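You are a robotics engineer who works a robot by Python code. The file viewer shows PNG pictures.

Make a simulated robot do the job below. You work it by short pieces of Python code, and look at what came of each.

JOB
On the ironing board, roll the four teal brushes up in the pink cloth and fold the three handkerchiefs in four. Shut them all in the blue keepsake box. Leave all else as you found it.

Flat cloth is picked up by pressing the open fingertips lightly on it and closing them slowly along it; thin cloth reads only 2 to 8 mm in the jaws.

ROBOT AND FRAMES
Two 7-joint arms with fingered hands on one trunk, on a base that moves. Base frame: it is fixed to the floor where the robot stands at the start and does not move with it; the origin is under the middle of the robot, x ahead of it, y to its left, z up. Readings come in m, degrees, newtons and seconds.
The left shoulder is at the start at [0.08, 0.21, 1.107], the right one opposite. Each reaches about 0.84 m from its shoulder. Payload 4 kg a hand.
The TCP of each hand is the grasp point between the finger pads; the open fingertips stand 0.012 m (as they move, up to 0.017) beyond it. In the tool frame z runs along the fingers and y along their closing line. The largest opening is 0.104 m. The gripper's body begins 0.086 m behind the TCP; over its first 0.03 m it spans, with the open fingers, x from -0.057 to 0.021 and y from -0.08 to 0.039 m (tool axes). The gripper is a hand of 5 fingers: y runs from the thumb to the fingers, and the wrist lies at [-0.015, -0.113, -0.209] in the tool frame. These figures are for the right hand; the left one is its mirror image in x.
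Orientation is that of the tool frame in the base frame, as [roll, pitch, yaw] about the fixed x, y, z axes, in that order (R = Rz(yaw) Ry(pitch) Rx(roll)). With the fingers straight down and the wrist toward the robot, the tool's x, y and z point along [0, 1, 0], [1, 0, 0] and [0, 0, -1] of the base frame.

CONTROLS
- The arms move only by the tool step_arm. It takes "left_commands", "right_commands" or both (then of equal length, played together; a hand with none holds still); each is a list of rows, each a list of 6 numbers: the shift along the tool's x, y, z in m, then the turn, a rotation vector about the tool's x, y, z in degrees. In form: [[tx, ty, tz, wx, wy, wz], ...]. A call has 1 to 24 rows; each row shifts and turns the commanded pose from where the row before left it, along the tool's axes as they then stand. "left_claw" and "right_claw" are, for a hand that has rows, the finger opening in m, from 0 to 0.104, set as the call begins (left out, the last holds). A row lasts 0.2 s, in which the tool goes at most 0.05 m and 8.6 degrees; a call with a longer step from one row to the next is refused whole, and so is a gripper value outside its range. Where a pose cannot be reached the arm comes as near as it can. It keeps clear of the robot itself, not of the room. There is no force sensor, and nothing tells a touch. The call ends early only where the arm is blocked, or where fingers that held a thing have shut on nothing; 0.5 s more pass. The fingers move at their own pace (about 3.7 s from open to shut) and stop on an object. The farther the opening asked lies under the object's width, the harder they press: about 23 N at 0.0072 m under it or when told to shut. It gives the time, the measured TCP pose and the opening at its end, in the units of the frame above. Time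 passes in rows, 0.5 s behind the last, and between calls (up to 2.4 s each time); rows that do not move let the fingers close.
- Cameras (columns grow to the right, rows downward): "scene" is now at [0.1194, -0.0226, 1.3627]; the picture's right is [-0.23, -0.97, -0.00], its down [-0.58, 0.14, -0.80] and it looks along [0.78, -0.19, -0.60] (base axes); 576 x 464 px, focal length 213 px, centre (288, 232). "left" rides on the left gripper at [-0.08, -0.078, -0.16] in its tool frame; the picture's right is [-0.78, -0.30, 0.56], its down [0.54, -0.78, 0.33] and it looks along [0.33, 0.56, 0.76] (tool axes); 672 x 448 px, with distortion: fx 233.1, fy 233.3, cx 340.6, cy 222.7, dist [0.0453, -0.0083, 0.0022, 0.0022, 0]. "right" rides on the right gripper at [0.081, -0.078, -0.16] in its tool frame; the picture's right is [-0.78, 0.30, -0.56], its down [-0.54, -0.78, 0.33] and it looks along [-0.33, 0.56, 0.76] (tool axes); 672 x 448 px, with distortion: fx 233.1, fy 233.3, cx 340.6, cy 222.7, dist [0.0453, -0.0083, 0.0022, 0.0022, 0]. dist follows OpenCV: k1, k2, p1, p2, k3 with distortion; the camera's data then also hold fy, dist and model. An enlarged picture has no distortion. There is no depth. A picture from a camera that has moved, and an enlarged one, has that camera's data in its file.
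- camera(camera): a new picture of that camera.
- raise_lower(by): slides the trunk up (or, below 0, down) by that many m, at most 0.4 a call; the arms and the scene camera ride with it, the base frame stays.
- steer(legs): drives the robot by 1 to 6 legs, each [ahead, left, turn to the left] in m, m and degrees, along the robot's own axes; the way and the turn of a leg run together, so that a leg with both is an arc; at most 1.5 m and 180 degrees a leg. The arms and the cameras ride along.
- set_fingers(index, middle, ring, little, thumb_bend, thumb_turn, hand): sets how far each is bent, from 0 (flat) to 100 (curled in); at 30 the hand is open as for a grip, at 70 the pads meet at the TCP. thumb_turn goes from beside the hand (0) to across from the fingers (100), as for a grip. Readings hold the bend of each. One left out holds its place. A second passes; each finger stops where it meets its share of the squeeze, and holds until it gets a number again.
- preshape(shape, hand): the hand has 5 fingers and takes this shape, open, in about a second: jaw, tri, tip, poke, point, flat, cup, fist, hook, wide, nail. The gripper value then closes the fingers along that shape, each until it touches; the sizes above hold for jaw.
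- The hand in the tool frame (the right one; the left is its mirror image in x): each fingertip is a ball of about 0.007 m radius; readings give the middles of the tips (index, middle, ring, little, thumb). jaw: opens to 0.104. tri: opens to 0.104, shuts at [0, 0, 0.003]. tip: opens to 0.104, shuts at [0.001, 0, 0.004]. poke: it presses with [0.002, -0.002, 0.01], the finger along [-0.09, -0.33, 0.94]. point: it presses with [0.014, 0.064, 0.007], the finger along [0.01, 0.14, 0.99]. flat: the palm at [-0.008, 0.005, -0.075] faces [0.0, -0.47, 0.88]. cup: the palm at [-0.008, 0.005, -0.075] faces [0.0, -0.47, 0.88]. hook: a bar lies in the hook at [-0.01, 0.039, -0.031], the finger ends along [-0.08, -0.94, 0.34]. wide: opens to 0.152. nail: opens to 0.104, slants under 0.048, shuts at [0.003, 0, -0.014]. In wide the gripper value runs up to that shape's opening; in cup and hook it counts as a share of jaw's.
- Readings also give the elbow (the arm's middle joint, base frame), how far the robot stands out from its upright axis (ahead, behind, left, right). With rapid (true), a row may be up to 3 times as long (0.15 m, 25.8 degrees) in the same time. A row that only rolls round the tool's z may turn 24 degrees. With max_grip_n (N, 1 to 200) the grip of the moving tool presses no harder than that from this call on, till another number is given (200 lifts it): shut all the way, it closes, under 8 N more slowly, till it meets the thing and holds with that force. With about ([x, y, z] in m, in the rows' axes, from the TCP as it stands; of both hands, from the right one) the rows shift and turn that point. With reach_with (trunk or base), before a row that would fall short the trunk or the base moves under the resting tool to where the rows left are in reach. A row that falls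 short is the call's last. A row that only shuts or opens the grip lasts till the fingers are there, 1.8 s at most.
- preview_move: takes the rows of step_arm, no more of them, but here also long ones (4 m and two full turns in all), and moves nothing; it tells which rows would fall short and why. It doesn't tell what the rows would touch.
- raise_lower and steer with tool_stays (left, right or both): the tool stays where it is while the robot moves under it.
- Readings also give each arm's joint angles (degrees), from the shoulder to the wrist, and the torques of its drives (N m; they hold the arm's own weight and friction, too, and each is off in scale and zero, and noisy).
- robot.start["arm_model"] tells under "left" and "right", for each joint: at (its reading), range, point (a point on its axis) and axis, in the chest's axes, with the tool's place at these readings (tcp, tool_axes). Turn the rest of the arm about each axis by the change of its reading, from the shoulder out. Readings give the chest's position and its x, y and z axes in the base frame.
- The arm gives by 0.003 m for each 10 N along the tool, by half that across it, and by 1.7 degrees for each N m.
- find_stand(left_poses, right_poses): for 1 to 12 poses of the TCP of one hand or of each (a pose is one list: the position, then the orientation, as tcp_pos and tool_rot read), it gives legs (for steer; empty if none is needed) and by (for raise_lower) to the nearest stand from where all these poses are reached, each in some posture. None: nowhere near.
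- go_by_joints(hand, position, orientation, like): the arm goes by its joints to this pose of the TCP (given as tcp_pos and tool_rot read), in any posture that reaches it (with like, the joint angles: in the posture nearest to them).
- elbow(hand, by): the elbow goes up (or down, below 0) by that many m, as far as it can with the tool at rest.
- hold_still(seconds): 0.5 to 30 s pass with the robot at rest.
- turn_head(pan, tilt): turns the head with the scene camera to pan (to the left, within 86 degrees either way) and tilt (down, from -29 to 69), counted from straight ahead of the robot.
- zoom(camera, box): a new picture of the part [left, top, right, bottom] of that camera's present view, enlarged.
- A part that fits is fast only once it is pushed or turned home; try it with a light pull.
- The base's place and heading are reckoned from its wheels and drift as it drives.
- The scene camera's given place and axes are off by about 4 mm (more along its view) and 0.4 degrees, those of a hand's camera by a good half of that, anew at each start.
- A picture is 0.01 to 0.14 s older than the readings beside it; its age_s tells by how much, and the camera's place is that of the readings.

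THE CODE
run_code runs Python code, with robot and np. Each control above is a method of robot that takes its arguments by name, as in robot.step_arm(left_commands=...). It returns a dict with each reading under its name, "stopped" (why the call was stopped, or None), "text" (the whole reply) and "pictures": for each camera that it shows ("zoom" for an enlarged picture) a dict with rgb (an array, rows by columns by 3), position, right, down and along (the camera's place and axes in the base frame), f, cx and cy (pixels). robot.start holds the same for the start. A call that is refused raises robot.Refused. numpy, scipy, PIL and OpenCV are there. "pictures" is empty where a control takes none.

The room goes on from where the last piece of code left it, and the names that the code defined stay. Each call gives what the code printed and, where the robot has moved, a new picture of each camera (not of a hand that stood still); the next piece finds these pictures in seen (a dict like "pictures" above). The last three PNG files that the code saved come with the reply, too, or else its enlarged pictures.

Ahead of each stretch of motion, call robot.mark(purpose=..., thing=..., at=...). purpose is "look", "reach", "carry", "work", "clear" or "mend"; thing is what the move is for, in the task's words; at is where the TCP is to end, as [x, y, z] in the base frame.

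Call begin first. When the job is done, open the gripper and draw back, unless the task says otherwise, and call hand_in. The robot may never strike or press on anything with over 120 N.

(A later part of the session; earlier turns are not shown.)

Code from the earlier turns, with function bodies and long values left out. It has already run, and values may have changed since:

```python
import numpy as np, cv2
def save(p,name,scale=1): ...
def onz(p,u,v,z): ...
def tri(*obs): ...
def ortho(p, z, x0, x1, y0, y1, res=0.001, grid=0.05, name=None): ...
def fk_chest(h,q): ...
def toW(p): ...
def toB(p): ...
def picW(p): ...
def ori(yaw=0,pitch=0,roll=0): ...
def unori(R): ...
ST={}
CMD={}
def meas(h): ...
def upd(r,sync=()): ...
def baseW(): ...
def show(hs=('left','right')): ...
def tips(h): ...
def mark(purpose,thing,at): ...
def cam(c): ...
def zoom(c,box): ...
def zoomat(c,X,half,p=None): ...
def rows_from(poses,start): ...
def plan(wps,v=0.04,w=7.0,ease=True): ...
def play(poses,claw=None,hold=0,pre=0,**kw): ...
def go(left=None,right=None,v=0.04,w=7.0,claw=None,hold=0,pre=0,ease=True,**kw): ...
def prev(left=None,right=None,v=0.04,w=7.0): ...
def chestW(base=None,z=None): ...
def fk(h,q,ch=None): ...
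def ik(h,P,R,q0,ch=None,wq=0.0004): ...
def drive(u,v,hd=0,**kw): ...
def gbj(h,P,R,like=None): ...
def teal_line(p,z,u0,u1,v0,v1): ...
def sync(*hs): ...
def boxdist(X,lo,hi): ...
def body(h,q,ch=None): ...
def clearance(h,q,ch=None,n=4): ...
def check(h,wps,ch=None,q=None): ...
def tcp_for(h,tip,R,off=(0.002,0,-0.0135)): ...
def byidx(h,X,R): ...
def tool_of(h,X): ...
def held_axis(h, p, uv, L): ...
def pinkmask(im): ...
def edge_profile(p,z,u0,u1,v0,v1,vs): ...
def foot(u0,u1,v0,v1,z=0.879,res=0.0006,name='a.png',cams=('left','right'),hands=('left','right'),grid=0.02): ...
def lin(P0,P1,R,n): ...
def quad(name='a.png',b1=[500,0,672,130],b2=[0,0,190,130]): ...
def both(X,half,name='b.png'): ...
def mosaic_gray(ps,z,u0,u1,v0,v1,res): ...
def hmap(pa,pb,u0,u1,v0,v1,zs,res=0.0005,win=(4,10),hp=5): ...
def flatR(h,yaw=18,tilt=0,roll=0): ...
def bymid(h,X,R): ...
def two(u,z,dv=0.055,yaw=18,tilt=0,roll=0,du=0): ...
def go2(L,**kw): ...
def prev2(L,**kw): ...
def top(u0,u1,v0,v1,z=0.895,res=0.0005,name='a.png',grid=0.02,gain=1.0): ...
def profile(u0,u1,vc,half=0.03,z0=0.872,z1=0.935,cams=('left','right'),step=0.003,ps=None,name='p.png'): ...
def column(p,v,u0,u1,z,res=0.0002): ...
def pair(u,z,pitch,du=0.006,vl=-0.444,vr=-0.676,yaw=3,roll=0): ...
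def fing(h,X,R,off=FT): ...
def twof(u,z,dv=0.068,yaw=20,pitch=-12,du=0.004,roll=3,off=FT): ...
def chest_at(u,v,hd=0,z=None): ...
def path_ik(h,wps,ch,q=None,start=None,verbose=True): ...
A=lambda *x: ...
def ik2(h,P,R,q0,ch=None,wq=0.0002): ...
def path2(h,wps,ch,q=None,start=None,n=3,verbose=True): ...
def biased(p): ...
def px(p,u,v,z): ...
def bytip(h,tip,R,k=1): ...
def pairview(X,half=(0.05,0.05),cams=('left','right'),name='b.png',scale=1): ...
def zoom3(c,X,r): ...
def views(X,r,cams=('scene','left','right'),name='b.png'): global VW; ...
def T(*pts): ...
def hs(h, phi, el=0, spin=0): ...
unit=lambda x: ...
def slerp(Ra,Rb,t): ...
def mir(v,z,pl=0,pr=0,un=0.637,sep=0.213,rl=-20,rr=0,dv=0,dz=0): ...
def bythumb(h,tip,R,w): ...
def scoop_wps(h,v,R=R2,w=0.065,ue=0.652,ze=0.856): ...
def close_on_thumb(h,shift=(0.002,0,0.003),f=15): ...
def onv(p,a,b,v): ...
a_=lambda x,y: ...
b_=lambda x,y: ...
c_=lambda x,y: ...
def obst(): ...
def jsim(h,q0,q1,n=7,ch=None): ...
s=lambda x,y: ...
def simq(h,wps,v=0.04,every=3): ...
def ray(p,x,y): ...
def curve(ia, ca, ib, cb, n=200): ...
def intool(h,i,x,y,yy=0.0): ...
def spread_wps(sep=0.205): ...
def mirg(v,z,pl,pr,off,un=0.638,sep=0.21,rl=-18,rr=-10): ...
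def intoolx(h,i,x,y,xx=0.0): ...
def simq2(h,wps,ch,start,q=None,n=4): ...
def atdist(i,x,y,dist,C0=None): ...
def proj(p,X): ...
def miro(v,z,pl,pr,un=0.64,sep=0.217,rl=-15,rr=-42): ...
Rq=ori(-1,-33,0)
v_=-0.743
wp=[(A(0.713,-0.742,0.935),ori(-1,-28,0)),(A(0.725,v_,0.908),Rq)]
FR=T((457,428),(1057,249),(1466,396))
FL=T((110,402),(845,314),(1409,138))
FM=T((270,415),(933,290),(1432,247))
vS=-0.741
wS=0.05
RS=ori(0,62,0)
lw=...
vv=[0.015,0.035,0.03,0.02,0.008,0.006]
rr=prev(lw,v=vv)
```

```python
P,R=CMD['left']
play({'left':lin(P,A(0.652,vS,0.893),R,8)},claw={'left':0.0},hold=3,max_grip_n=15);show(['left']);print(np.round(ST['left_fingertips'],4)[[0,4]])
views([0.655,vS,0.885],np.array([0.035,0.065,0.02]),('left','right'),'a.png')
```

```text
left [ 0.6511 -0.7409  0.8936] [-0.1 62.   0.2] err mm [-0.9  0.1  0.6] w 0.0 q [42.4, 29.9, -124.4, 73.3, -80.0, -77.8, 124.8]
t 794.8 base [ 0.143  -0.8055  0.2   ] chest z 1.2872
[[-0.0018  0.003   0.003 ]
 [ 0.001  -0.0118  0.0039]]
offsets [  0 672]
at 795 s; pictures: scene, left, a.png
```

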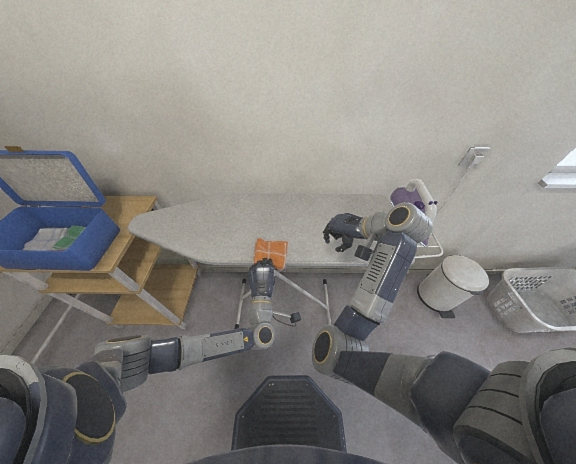

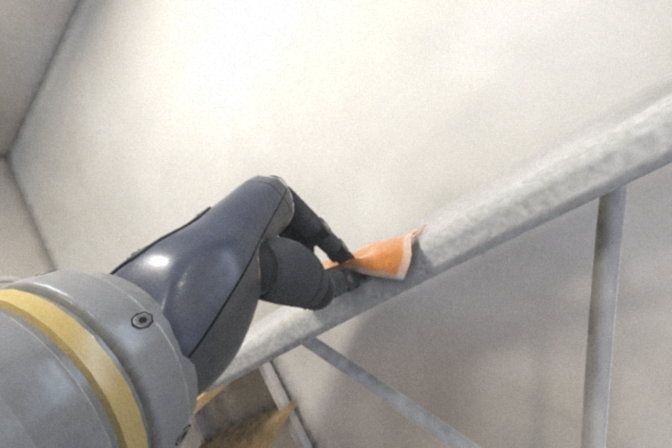

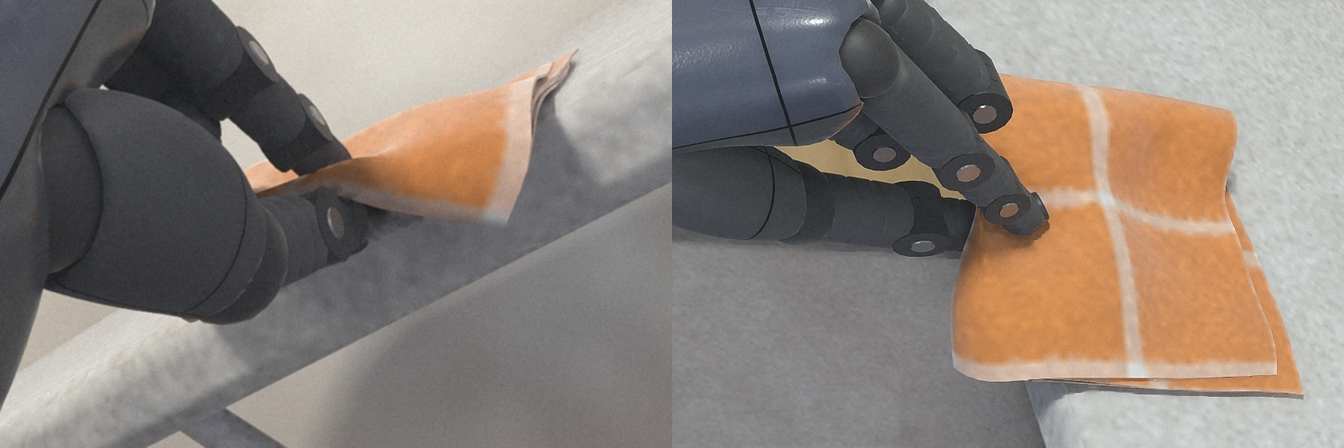

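```python
wp=[(A(0.662,vS,0.93),ori(0,52,0)),(A(0.688,-0.738,0.995),ori(-4,35,0))]
mark('carry','orange handkerchief',A(0.808,0.16,0.84))
go(wp,v=[0.012,0.018],w=6);show(['left'])
views([0.715,-0.74,0.945],np.array([0.05,0.07,0.06]),('scene','left','right'),'a.png')
```

```text
left [ 0.6869 -0.7383  0.9959] [-4.2 34.9  0.1] err mm [-1.1 -0.3  0.9] w 0.0 q [44.3, 43.7, -102.3, 105.5, -25.7, -63.2, 77.0]
t 797.1 base [ 0.143  -0.8055  0.2   ] chest z 1.2872
offsets [   0  576 1248]
at 797 s; pictures: scene, left, a.png
```

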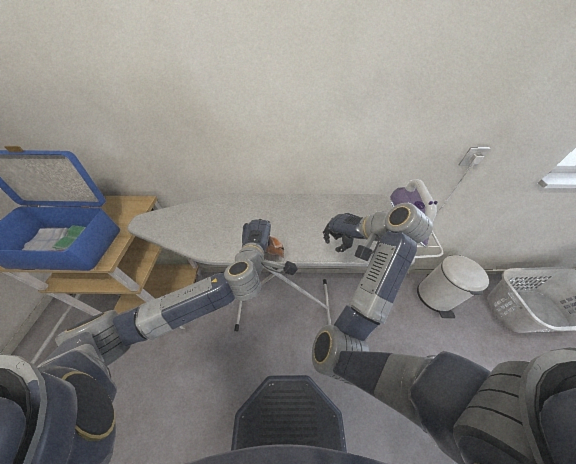

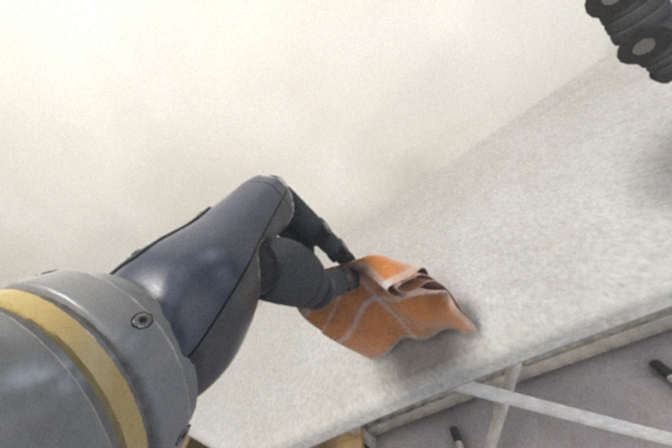

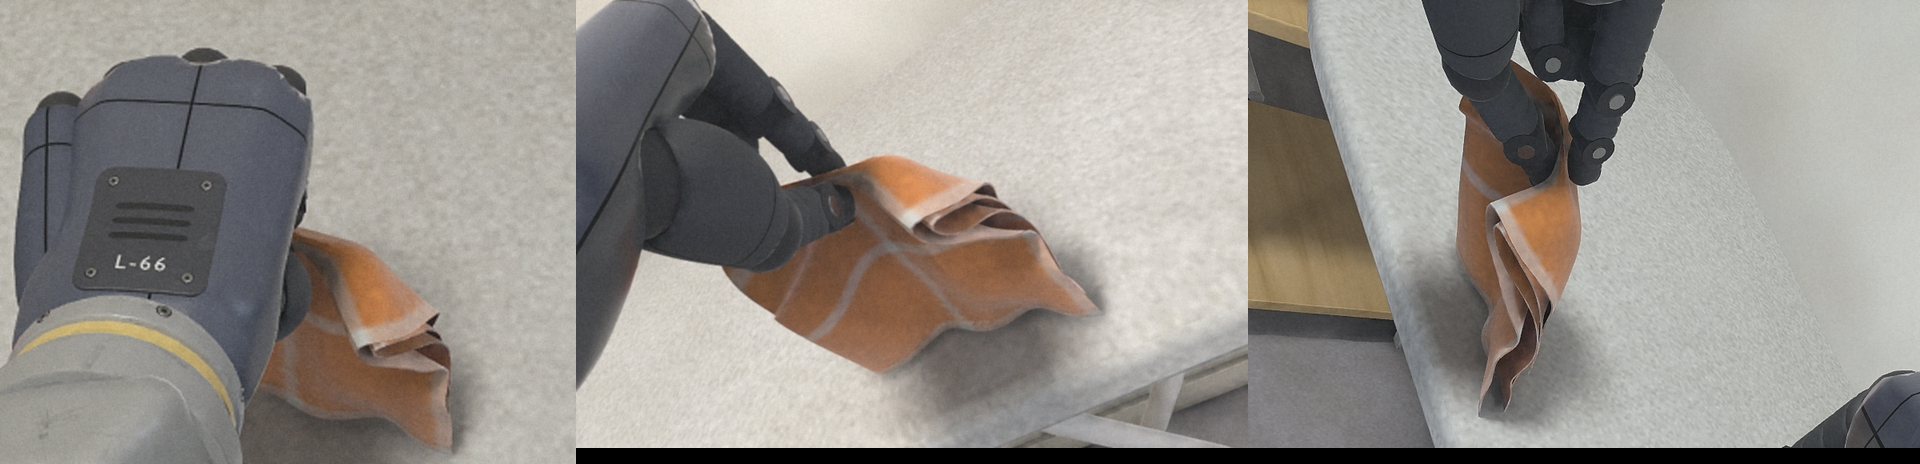

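```python
print('fold corner',T((365,345),(915,225),(1493,205)),'low corner',T((451,455),(1101,315),(1480,418)),'low left',T((882,373),(1460,255)))
print('kink',T((438,316),(994,184),(1565,295)))
wp=[(A(0.685,-0.725,1.035),ori(-12,15,0)),(A(0.67,-0.68,1.06),ori(-45,4,2)),(A(0.638,-0.575,1.075),ori(-82,0,5))]
vv=[0.018,0.025,0.025]
rr=prev(wp,v=vv,w=6);simq('left',wp)
if 'every row is in reach' in rr['text']:
    go(wp,v=vv,w=6,hold=1);show(['left'])
    views([0.638,-0.575,1.015],np.array([0.07,0.04,0.07]),('scene','left','right'),'a.png')
```

```text
fold corner (array([ 0.6442, -0.7676,  0.9908]), 0.001) low corner (array([ 0.6764, -0.7912,  0.8804]), 0.0014) low left (array([ 0.7013, -0.6819,  0.8757]), 0.0003)
kink (array([ 0.6744, -0.7889,  0.9681]), 0.0044)
18 rows; every row is in reach
left fingertips at the last pose, as now bent (base frame): [[0.576, -0.638, 1.071], [0.581, -0.632, 1.135], [0.597, -0.63, 1.142], [0.608, -0.627, 1.148], [0.579, -0.623, 1.072]]
   [ 42.  46. -99. 106. -18. -64.  74.] 0.0 [ 0.369 -0.43   1.081]
   [ 40.  62. -86. 106.  23. -68.  54.] 0.0 [ 0.41  -0.407  1.144]
   [ 46.  70. -82. 102.  54. -61.  24.] 0.0 [ 0.403 -0.376  1.183]
   [ 51.  72. -77.  96.  80. -64. -14.] 0.0 [ 0.385 -0.359  1.19 ]
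   [ 55.  73. -72.  88.  96. -77. -47.] 0.0 [ 0.367 -0.347  1.191]
   [ 57.  73. -71.  84. 100. -83. -60.] 0.0 [ 0.359 -0.342  1.193]
  worst (0.122, 'hand', 'board')
left [ 0.6372 -0.5754  1.0755] [-82.   -0.1   4.9] err mm [-0.8 -0.4  0.5] w 0.0 q [58.5, 75.7, -74.1, 85.4, 103.2, -80.8, -59.9]
t 802.7 base [ 0.143  -0.8055  0.2   ] chest z 1.2876
offsets [   0  576 1248]
at 803 s; pictures: scene, left, a.png
```

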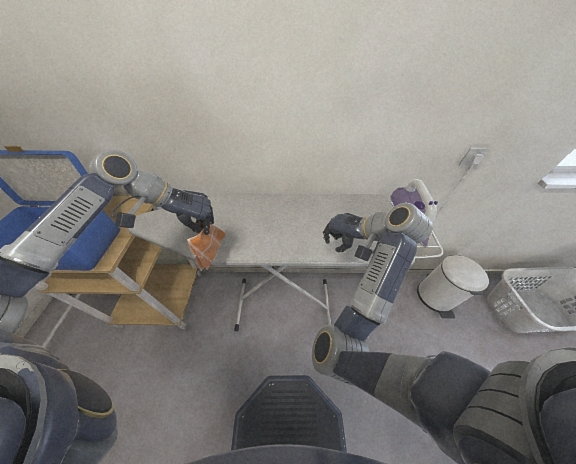

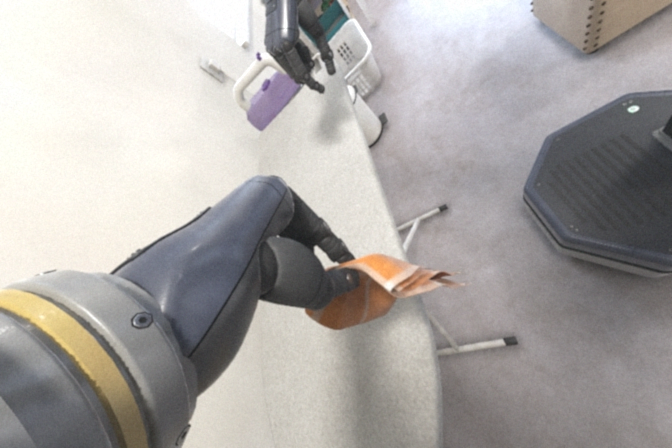

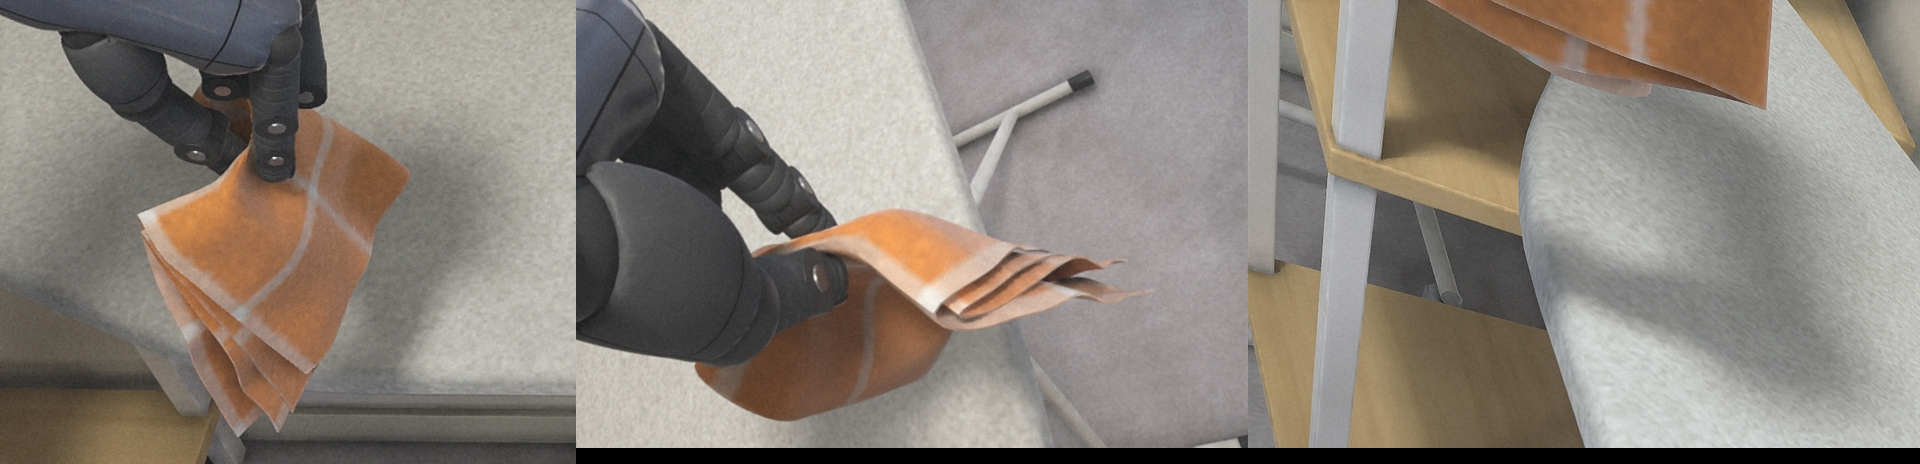

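```python
drive(0.30,0.0,0);show()
top(0.62,0.92,-0.08,0.36,z=0.932,name='c.png')
top(0.66,0.92,-0.08,0.34,z=0.818,name='a.png')
P=CMD['left'][0]
views(P+A(0,0,-0.06),np.array([0.07,0.04,0.07]),('scene','left','right'),'b.png')
```

```text
left [0.7954 0.2143 1.0758] [-82.6  -0.2   5. ] err mm [0. 0. 0.] w 0.0 q [58.5, 75.7, -74.1, 85.5, 103.1, -80.8, -59.9]
right [ 0.7919 -0.1499  1.0109] [45.   8.1 -0. ] err mm [0. 0. 0.] w 0.0236 q [-34.5, 33.3, 54.1, 105.1, 14.0, -104.1, -59.0]
t 807.7 base [ 0.3004 -0.0084 -0.1   ] chest z 1.2876
offsets [   0  576 1248]
at 808 s; pictures: scene, right, left, c.png, a.png, b.png
```

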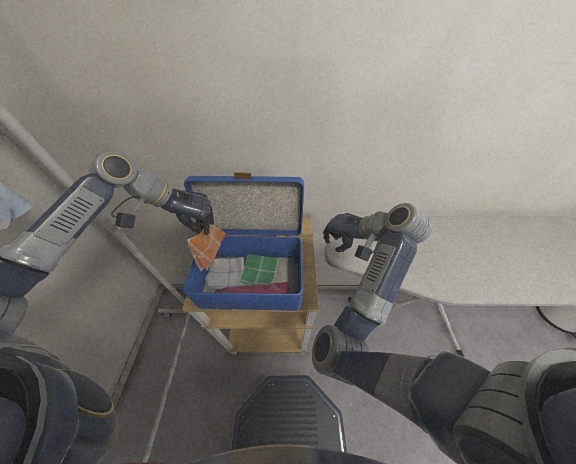

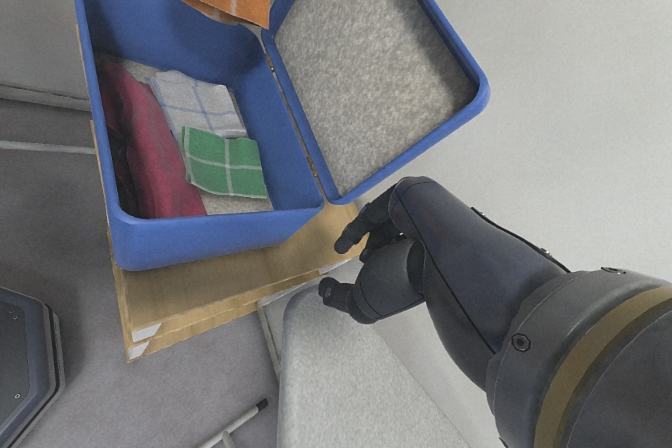

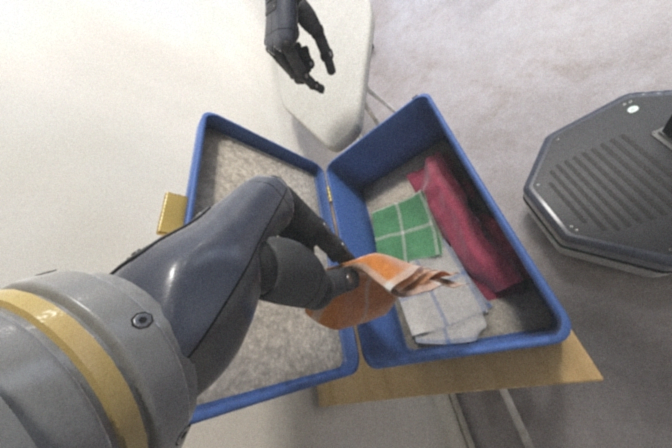

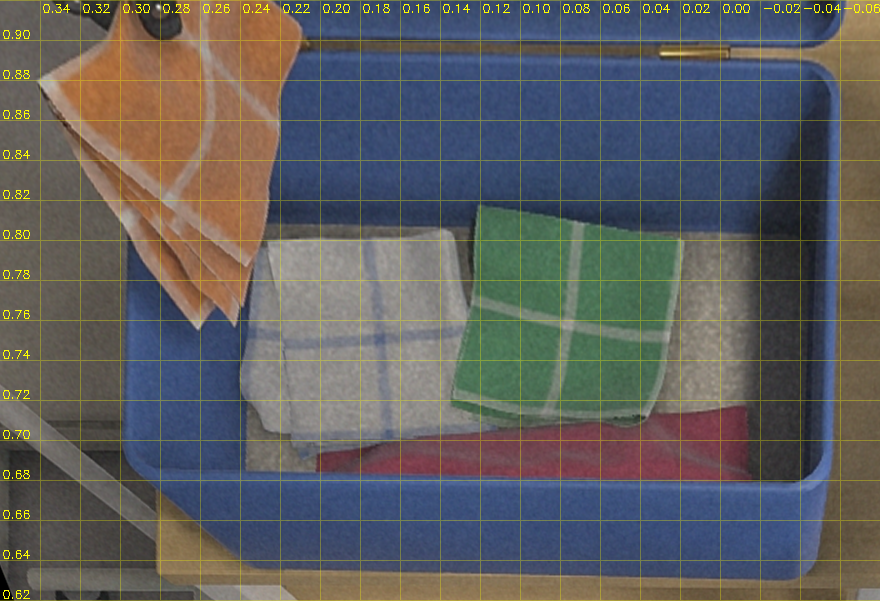

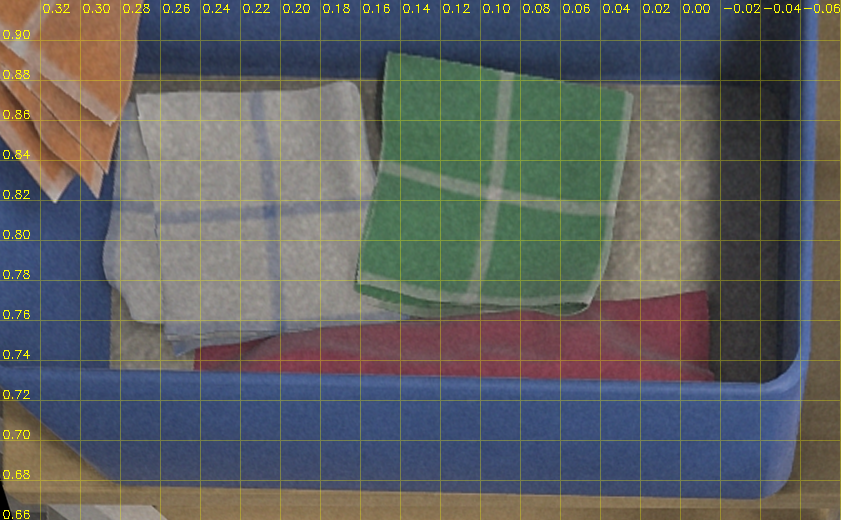

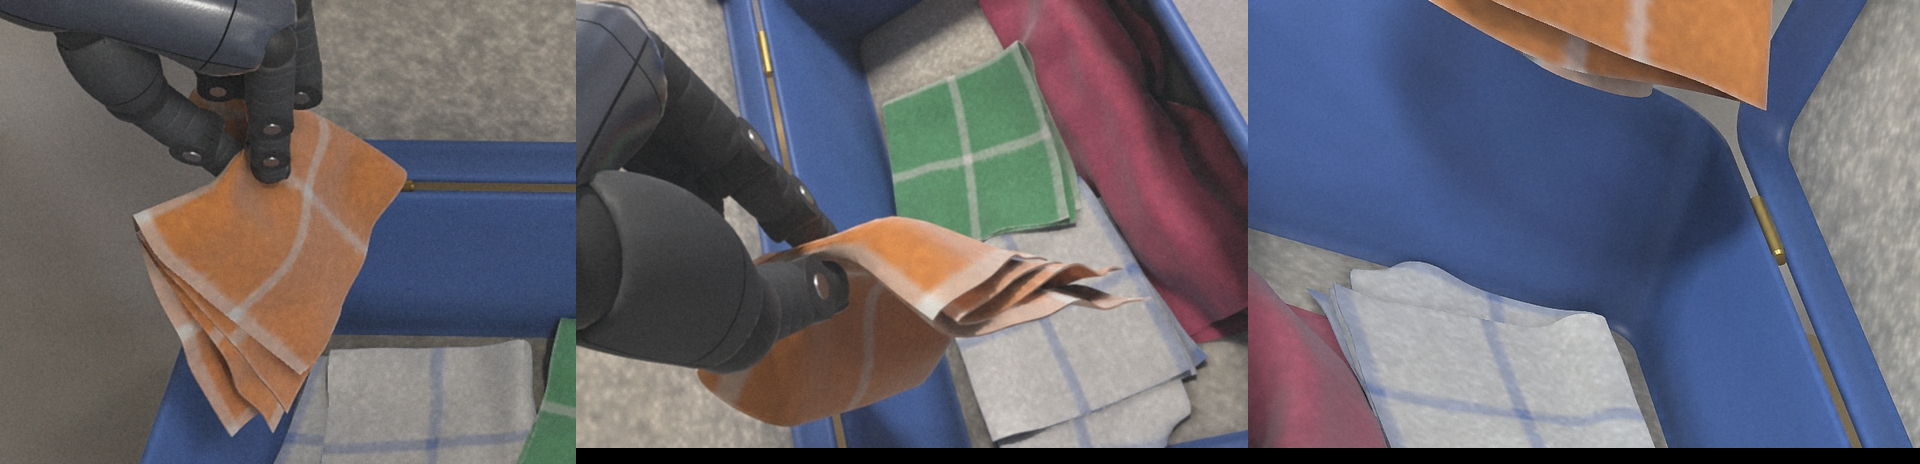

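```python
P=CMD['left'][0]
print('far idx',T((406,178),(1765,108))[0]-P,T((406,178),(1765,108))[1])
for a in[(309,372),(287,413),(273,432),(235,436)]:
    for b in[(1035,255),(1120,267),(1110,275),(1143,297),(1115,305)]:
        X,e=T(a,b)
        if e<0.002: print(a,b,(X-P).round(3),e)
print('fold near',(T((134,215),(932,317))[0]-P).round(3),'fold far',(T((190,97),(697,374))[0]-P).round(3))
```

```text
far idx [ 0.0599 -0.0273 -0.0821] 0.0024
(309, 372) (1035, 255) [-0.034  0.001 -0.101] 0.0004
(273, 432) (1120, 267) [-0.058  0.013 -0.11 ] 0.0002
(273, 432) (1110, 275) [-0.055  0.015 -0.114] 0.0013
(273, 432) (1115, 305) [-0.047  0.022 -0.13 ] 0.0003
(235, 436) (1143, 297) [-0.062  0.027 -0.106] 0.0004
fold near [-0.037  0.034  0.011] fold far [0.024 0.029 0.019]
at 808 s; pictures: none, as the robot has not moved
```

```python
BOXV=(-0.059,0.297);BOXU=0.678
wp=[(A(0.802,0.245,0.975),ori(-75,0,3)),(A(0.803,0.245,0.936),ori(-74,-2,3)),(A(0.804,0.213,0.917),ori(-74,-6,4)),(A(0.805,0.172,0.889),ori(-75,-15,5))]
vv=[0.025,0.015,0.012,0.012]
rr=prev(wp,v=vv);simq('left',wp+[(A(0.805,0.147,0.86),ori(-77,-25,5)),(A(0.805,0.128,0.841),ori(-78,-34,5))])
if 'every row is in reach' in rr['text']:
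    go(wp,v=vv,w=5);show(['left'])
    views([0.805,0.205,0.845],np.array([0.075,0.07,0.04]),('scene','left','right'),'a.png')
```

```text
16 rows; every row is in reach
left fingertips at the last pose, as now bent (base frame): [[0.817, 0.092, 0.884], [0.823, 0.081, 0.947], [0.84, 0.084, 0.955], [0.851, 0.086, 0.961], [0.818, 0.105, 0.888]]
   [ 59.  74. -75.  84. 102. -80. -60.] 0.0 [0.513 0.458 1.201]
   [ 62.  64. -83.  78.  95. -72. -66.] 0.0 [0.491 0.448 1.155]
   [ 48.  63. -92.  79.  77. -64. -48.] 0.0 [0.545 0.412 1.149]
   [ 27.  64. -97.  67.  67. -68. -35.] 0.0 [0.614 0.34  1.157]
   [ 24.  64. -97.  65.  67. -68. -34.] 0.0 [0.621 0.327 1.158]
  worst (0.014, 'hand', 'bback')
left [0.8051 0.173  0.8886] [-75.  -14.7   5. ] err mm [ 0.1  1.  -0.4] w 0.0 q [47.1, 62.7, -92.5, 79.1, 75.9, -63.4, -46.5]
t 811.8 base [ 0.3004 -0.0083 -0.1   ] chest z 1.2871
offsets [   0  576 1248]
at 812 s; pictures: scene, left, a.png
```

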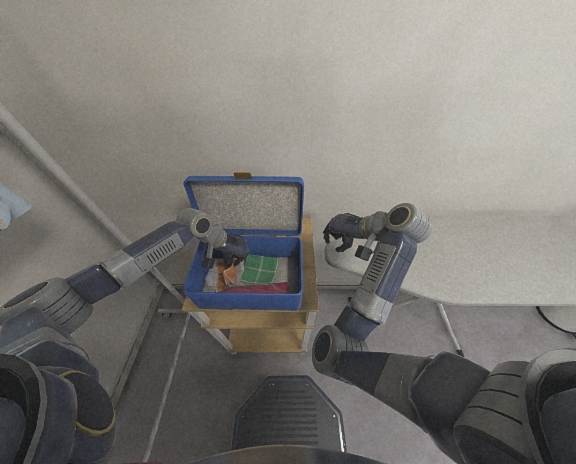

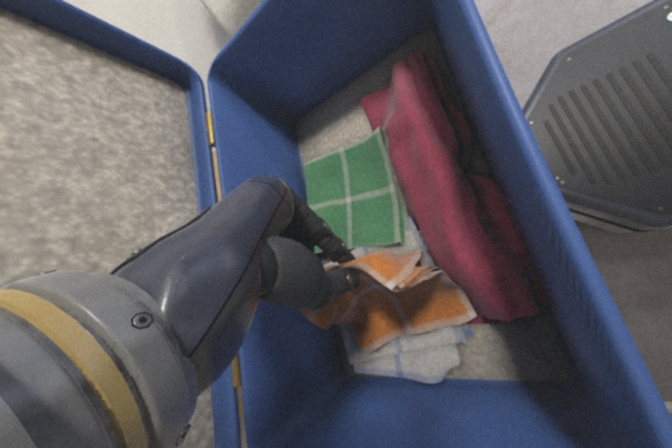

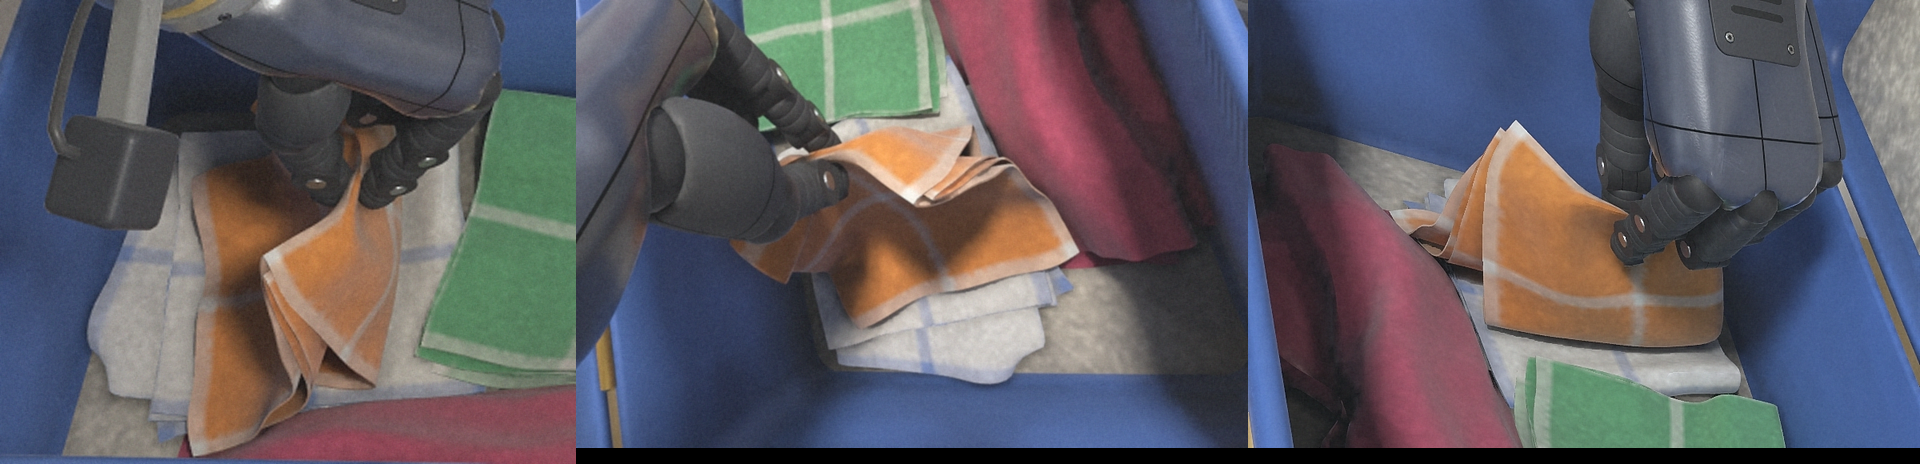

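```python
Rq=ori(-80,-36,5)
wp=[(A(0.806,0.147,0.862),ori(-78,-26,5)),(A(0.808,0.124,0.843),Rq)]
rr=prev(wp,v=0.01);simq('left',wp)
go(wp,v=0.009,w=5);show(['left']);print(tips('left')[[0,4]].round(4))
views([0.805,0.17,0.835],np.array([0.075,0.07,0.025]),('scene','left','right'),'a.png')
```

```text
9 rows; every row is in reach
left fingertips at the last pose, as now bent (base frame): [[0.815, 0.046, 0.838], [0.822, 0.013, 0.892], [0.839, 0.011, 0.899], [0.85, 0.01, 0.905], [0.817, 0.057, 0.846]]
   [ 44.  63. -93.  77.  74. -64. -45.] 0.0 [0.562 0.402 1.152]
   [ 24.  65. -97.  66.  68. -69. -36.] 0.0 [0.622 0.331 1.161]
   [ 21.  65. -98.  63.  67. -70. -35.] 0.0 [0.629 0.318 1.162]
  worst (0.012, 'hand', 'bback')
left [0.8082 0.1244 0.8434] [-80.2 -36.    4.9] err mm [0.2 0.4 0.4] w 0.0 q [21.5, 65.0, -97.8, 64.4, 66.9, -69.8, -34.4]
t 814.4 base [ 0.3004 -0.0083 -0.1   ] chest z 1.2876
[[0.8068 0.1235 0.8391]
 [0.8084 0.1361 0.8463]]
offsets [   0  576 1248]
at 814 s; pictures: scene, left, a.png
```

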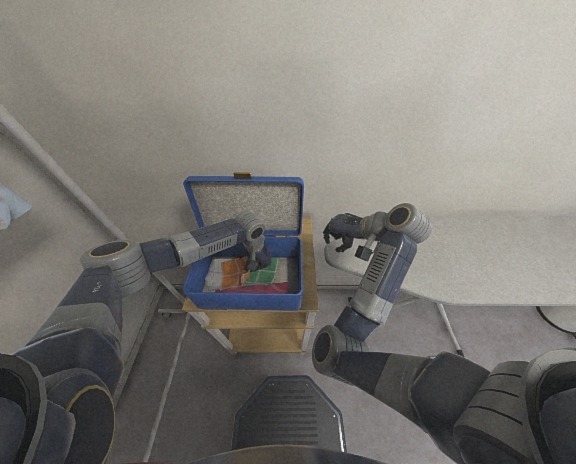

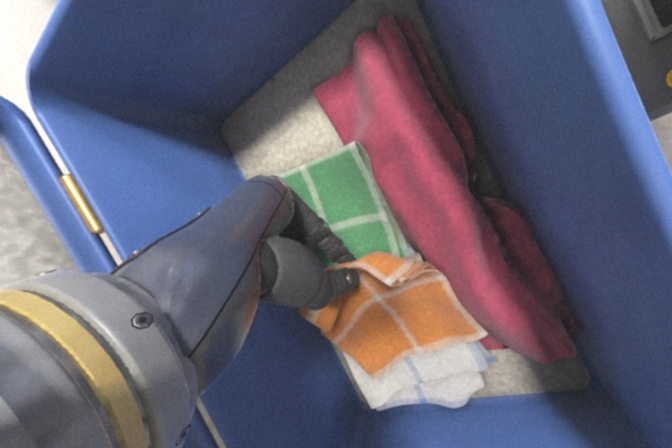

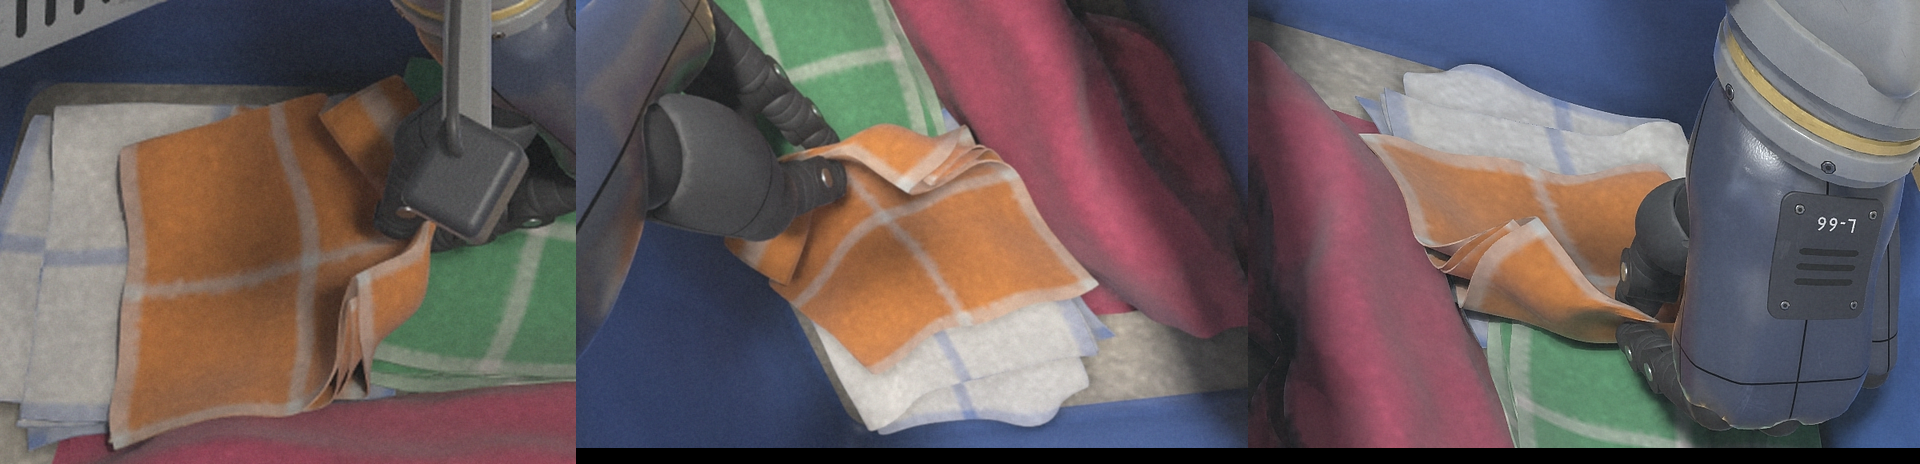

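```python
mark('clear','orange handkerchief',A(0.80,0.10,0.90))
P0,R0_=CMD['left'];R1=ori(-81,-31,5)
ps=[(P0+(A(0.807,0.108,0.846)-P0)*t,slerp(R0_,R1,t)) for t in np.linspace(0,1,6)[1:]]
play({'left':ps},claw={'left':0.026})
go([(A(0.805,0.09,0.855),ori(-81,-27,5)),(A(0.803,0.082,0.885),ori(-80,-20,5))],v=[0.008,0.012]);show(['left']);print(tips('left')[[0,4]].round(4))
views([0.805,0.17,0.835],np.array([0.075,0.07,0.025]),('scene','left','right'),'a.png')
```

```text
left [0.8034 0.083  0.8855] [-80.1 -19.9   5.1] err mm [0.4 1.  0.5] w 0.0282 q [29.7, 64.3, -92.3, 75.5, 71.4, -64.9, -36.0]
t 818.4 base [ 0.3004 -0.0083 -0.1   ] chest z 1.2871
[[0.8064 0.0658 0.8753]
 [0.8001 0.1033 0.8897]]
offsets [   0  576 1248]
at 818 s; pictures: scene, left, a.png
```

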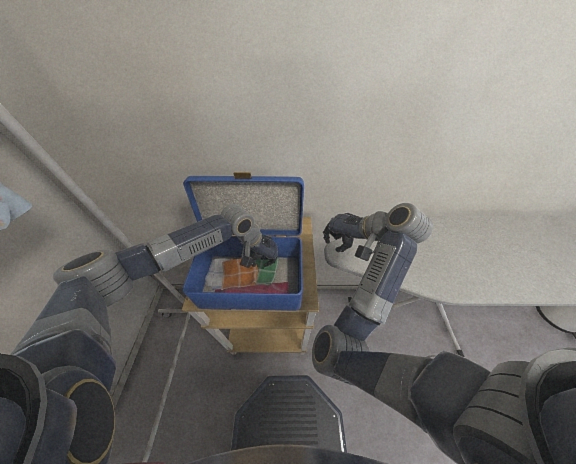

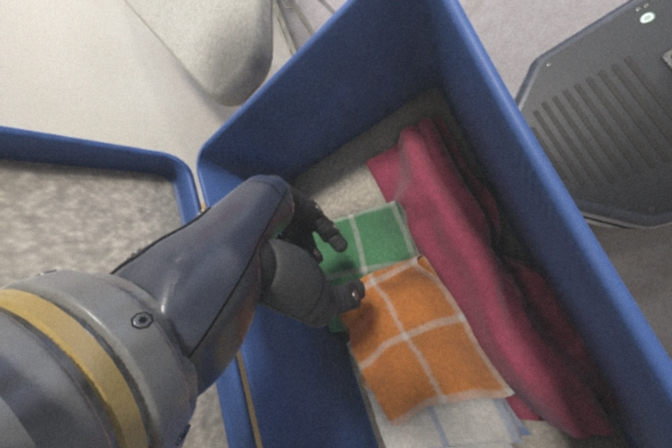

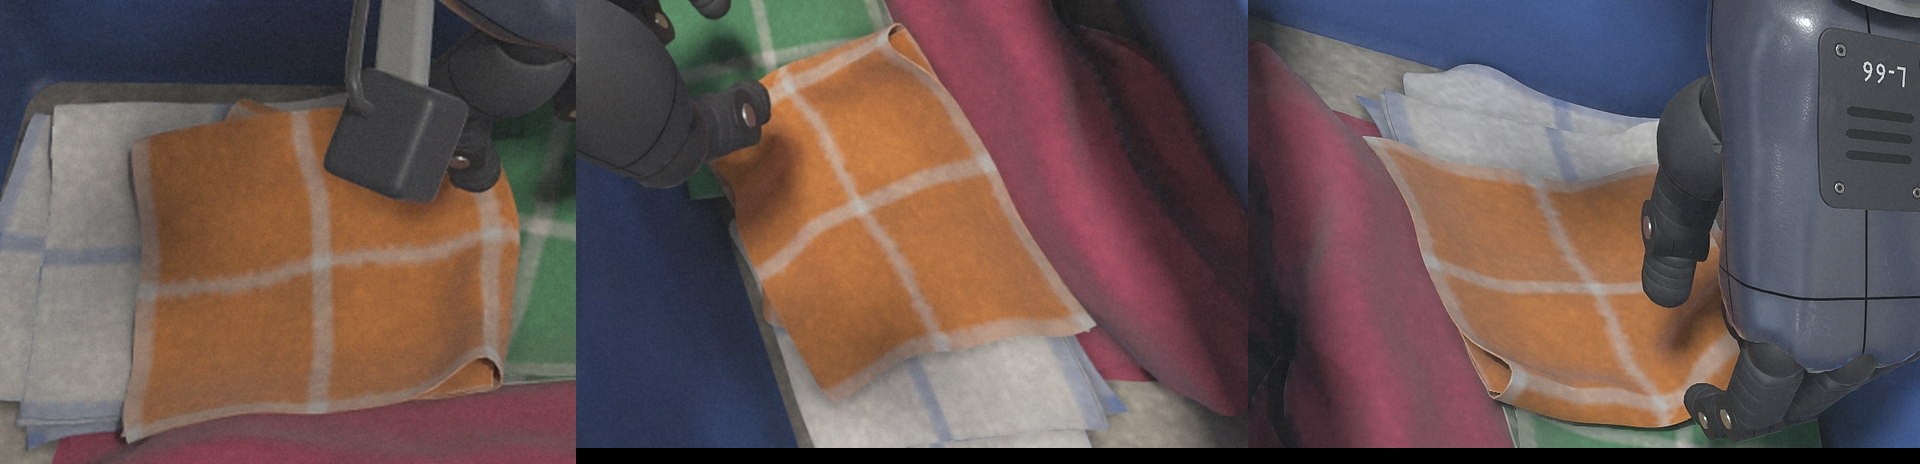

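```python
wp=[(A(0.795,0.09,0.94),ori(-74,-10,4)),(A(0.75,0.12,1.03),ori(-50,0,0))]
go(wp,v=[0.025,0.035]);show(['left'])
views([0.805,0.175,0.83],np.array([0.07,0.08,0.015]),('scene','left','right'),'a.png')
top(0.70,0.92,-0.06,0.32,z=0.825,res=0.0004,name='b.png')
```

```text
left [0.7511 0.1219 1.03  ] [-50.    0.2   0.1] err mm [1.1 1.9 0. ] w 0.0282 q [59.0, 65.1, -83.4, 110.4, 69.8, -66.9, -2.8]
t 820.5 base [ 0.3004 -0.0083 -0.1   ] chest z 1.2881
offsets [   0  576 1248]
at 820 s; pictures: scene, left, a.png, b.png
```

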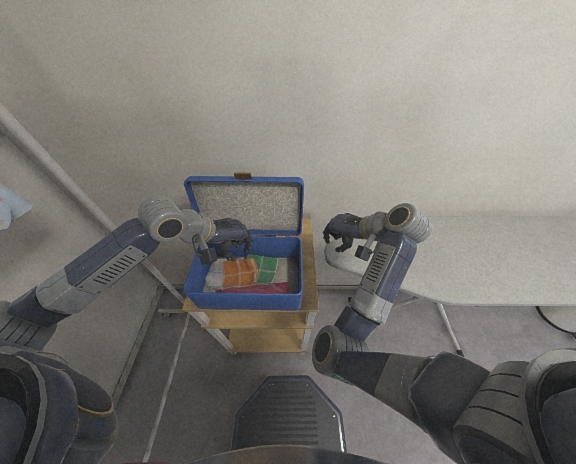

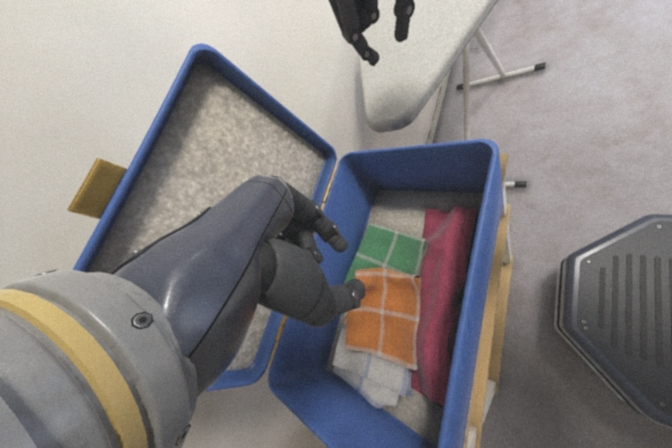

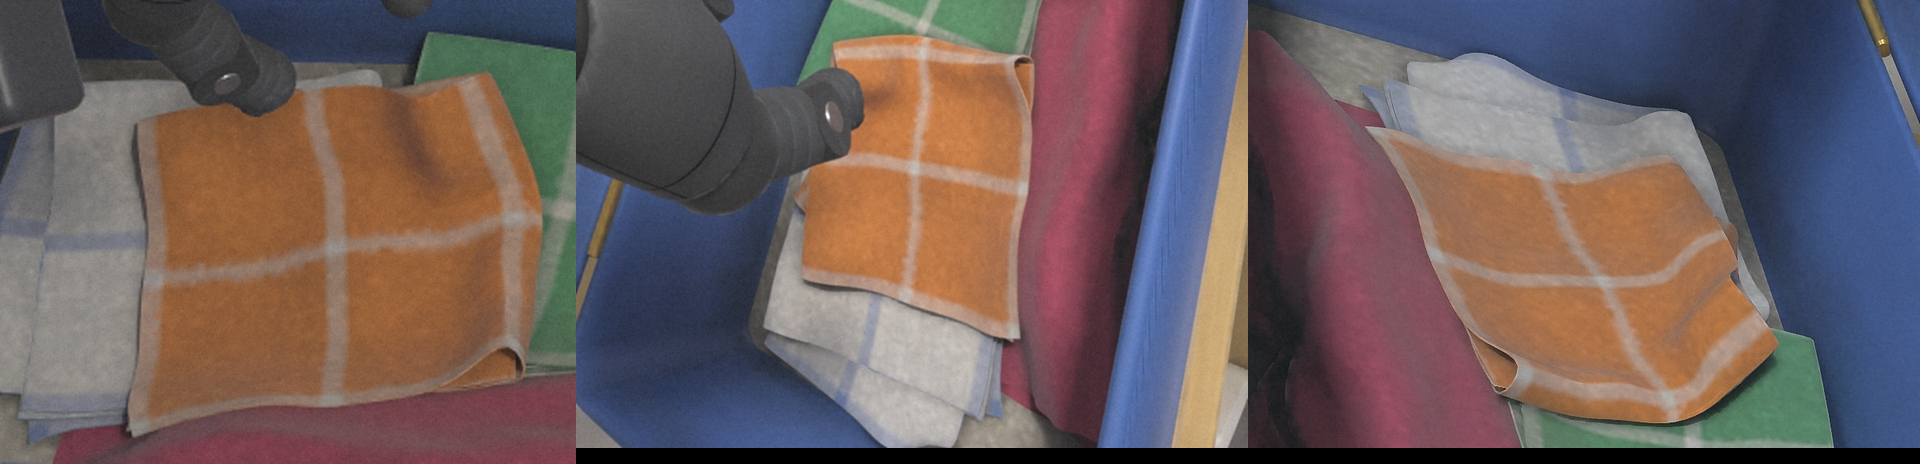

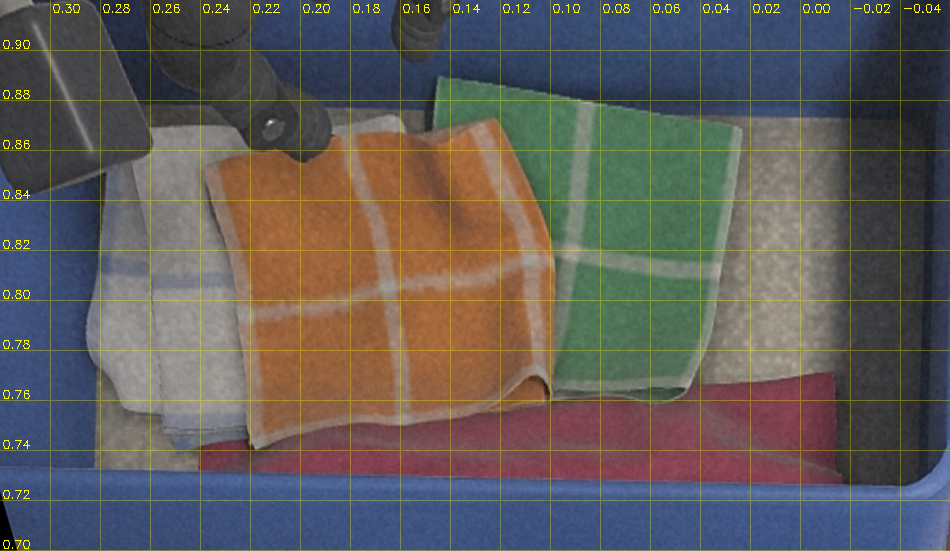

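```python
print('near',T((505,343),(1016,58),(1522,378)),'mid',T((515,221),(925,56),(1668,400)),'far',T((470,80),(833,50),(1763,320)))
print('cross',T((335,245),(917,168),(1607,284)),'free mid',T((152,280),(906,296),(1543,172)),'near corner',T((131,435),(1019,338),(1368,127)),'far corner',T((137,126),(802,280),(1680,163)))
print('near stripe',T((333,398),(1022,190),(1437,258)),'far stripe',T((312,92),(1722,235)))
print('bottom far corner',T((796,200),(1738,232)))
print('apex',T((541,215),(927,36),(1675,423)),'near loop bottom',T((522,378),(1033,62),(1500,392)))
views(A(0.765,0.125,0.835),0.03,('scene','left','right'),'a.png')
```

```text
near (array([0.7621, 0.1014, 0.8388]), 0.0028) mid (array([0.8159, 0.1082, 0.8216]), 0.001) far (array([0.8464, 0.12  , 0.861 ]), 0.001)
cross (array([0.8069, 0.1653, 0.8213]), 0.0018) free mid (array([0.7974, 0.2245, 0.8181]), 0.0009) near corner (array([0.7383, 0.2169, 0.8292]), 0.0008) far corner (array([0.8525, 0.2384, 0.8257]), 0.0022)
near stripe (array([0.7487, 0.1568, 0.8313]), 0.001) far stripe (array([0.8486, 0.1742, 0.8494]), 0.0003)
bottom far corner (array([0.8694, 0.2029, 0.8257]), 0.0011)
apex (array([0.8172, 0.0984, 0.8214]), 0.0017) near loop bottom (array([0.7556, 0.099 , 0.8313]), 0.0008)
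offsets [   0  576 1248]
at 820 s; pictures: a.png
```

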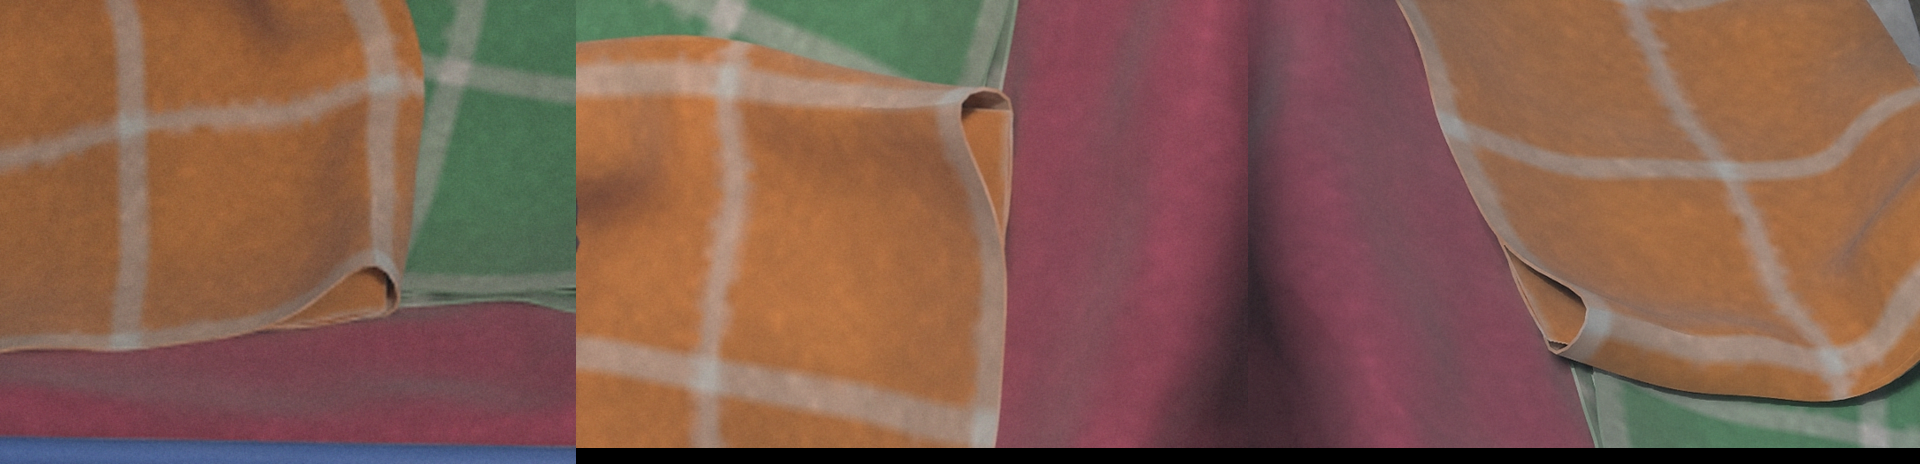

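```python
views(A(0.852,0.15,0.845),0.04,('scene','left','right'),'a.png')
views(A(0.84,0.115,0.845),0.028,('right',),'b.png')
```

```text
offsets [   0  576 1248]
offsets [0]
at 820 s; pictures: a.png, b.png
```

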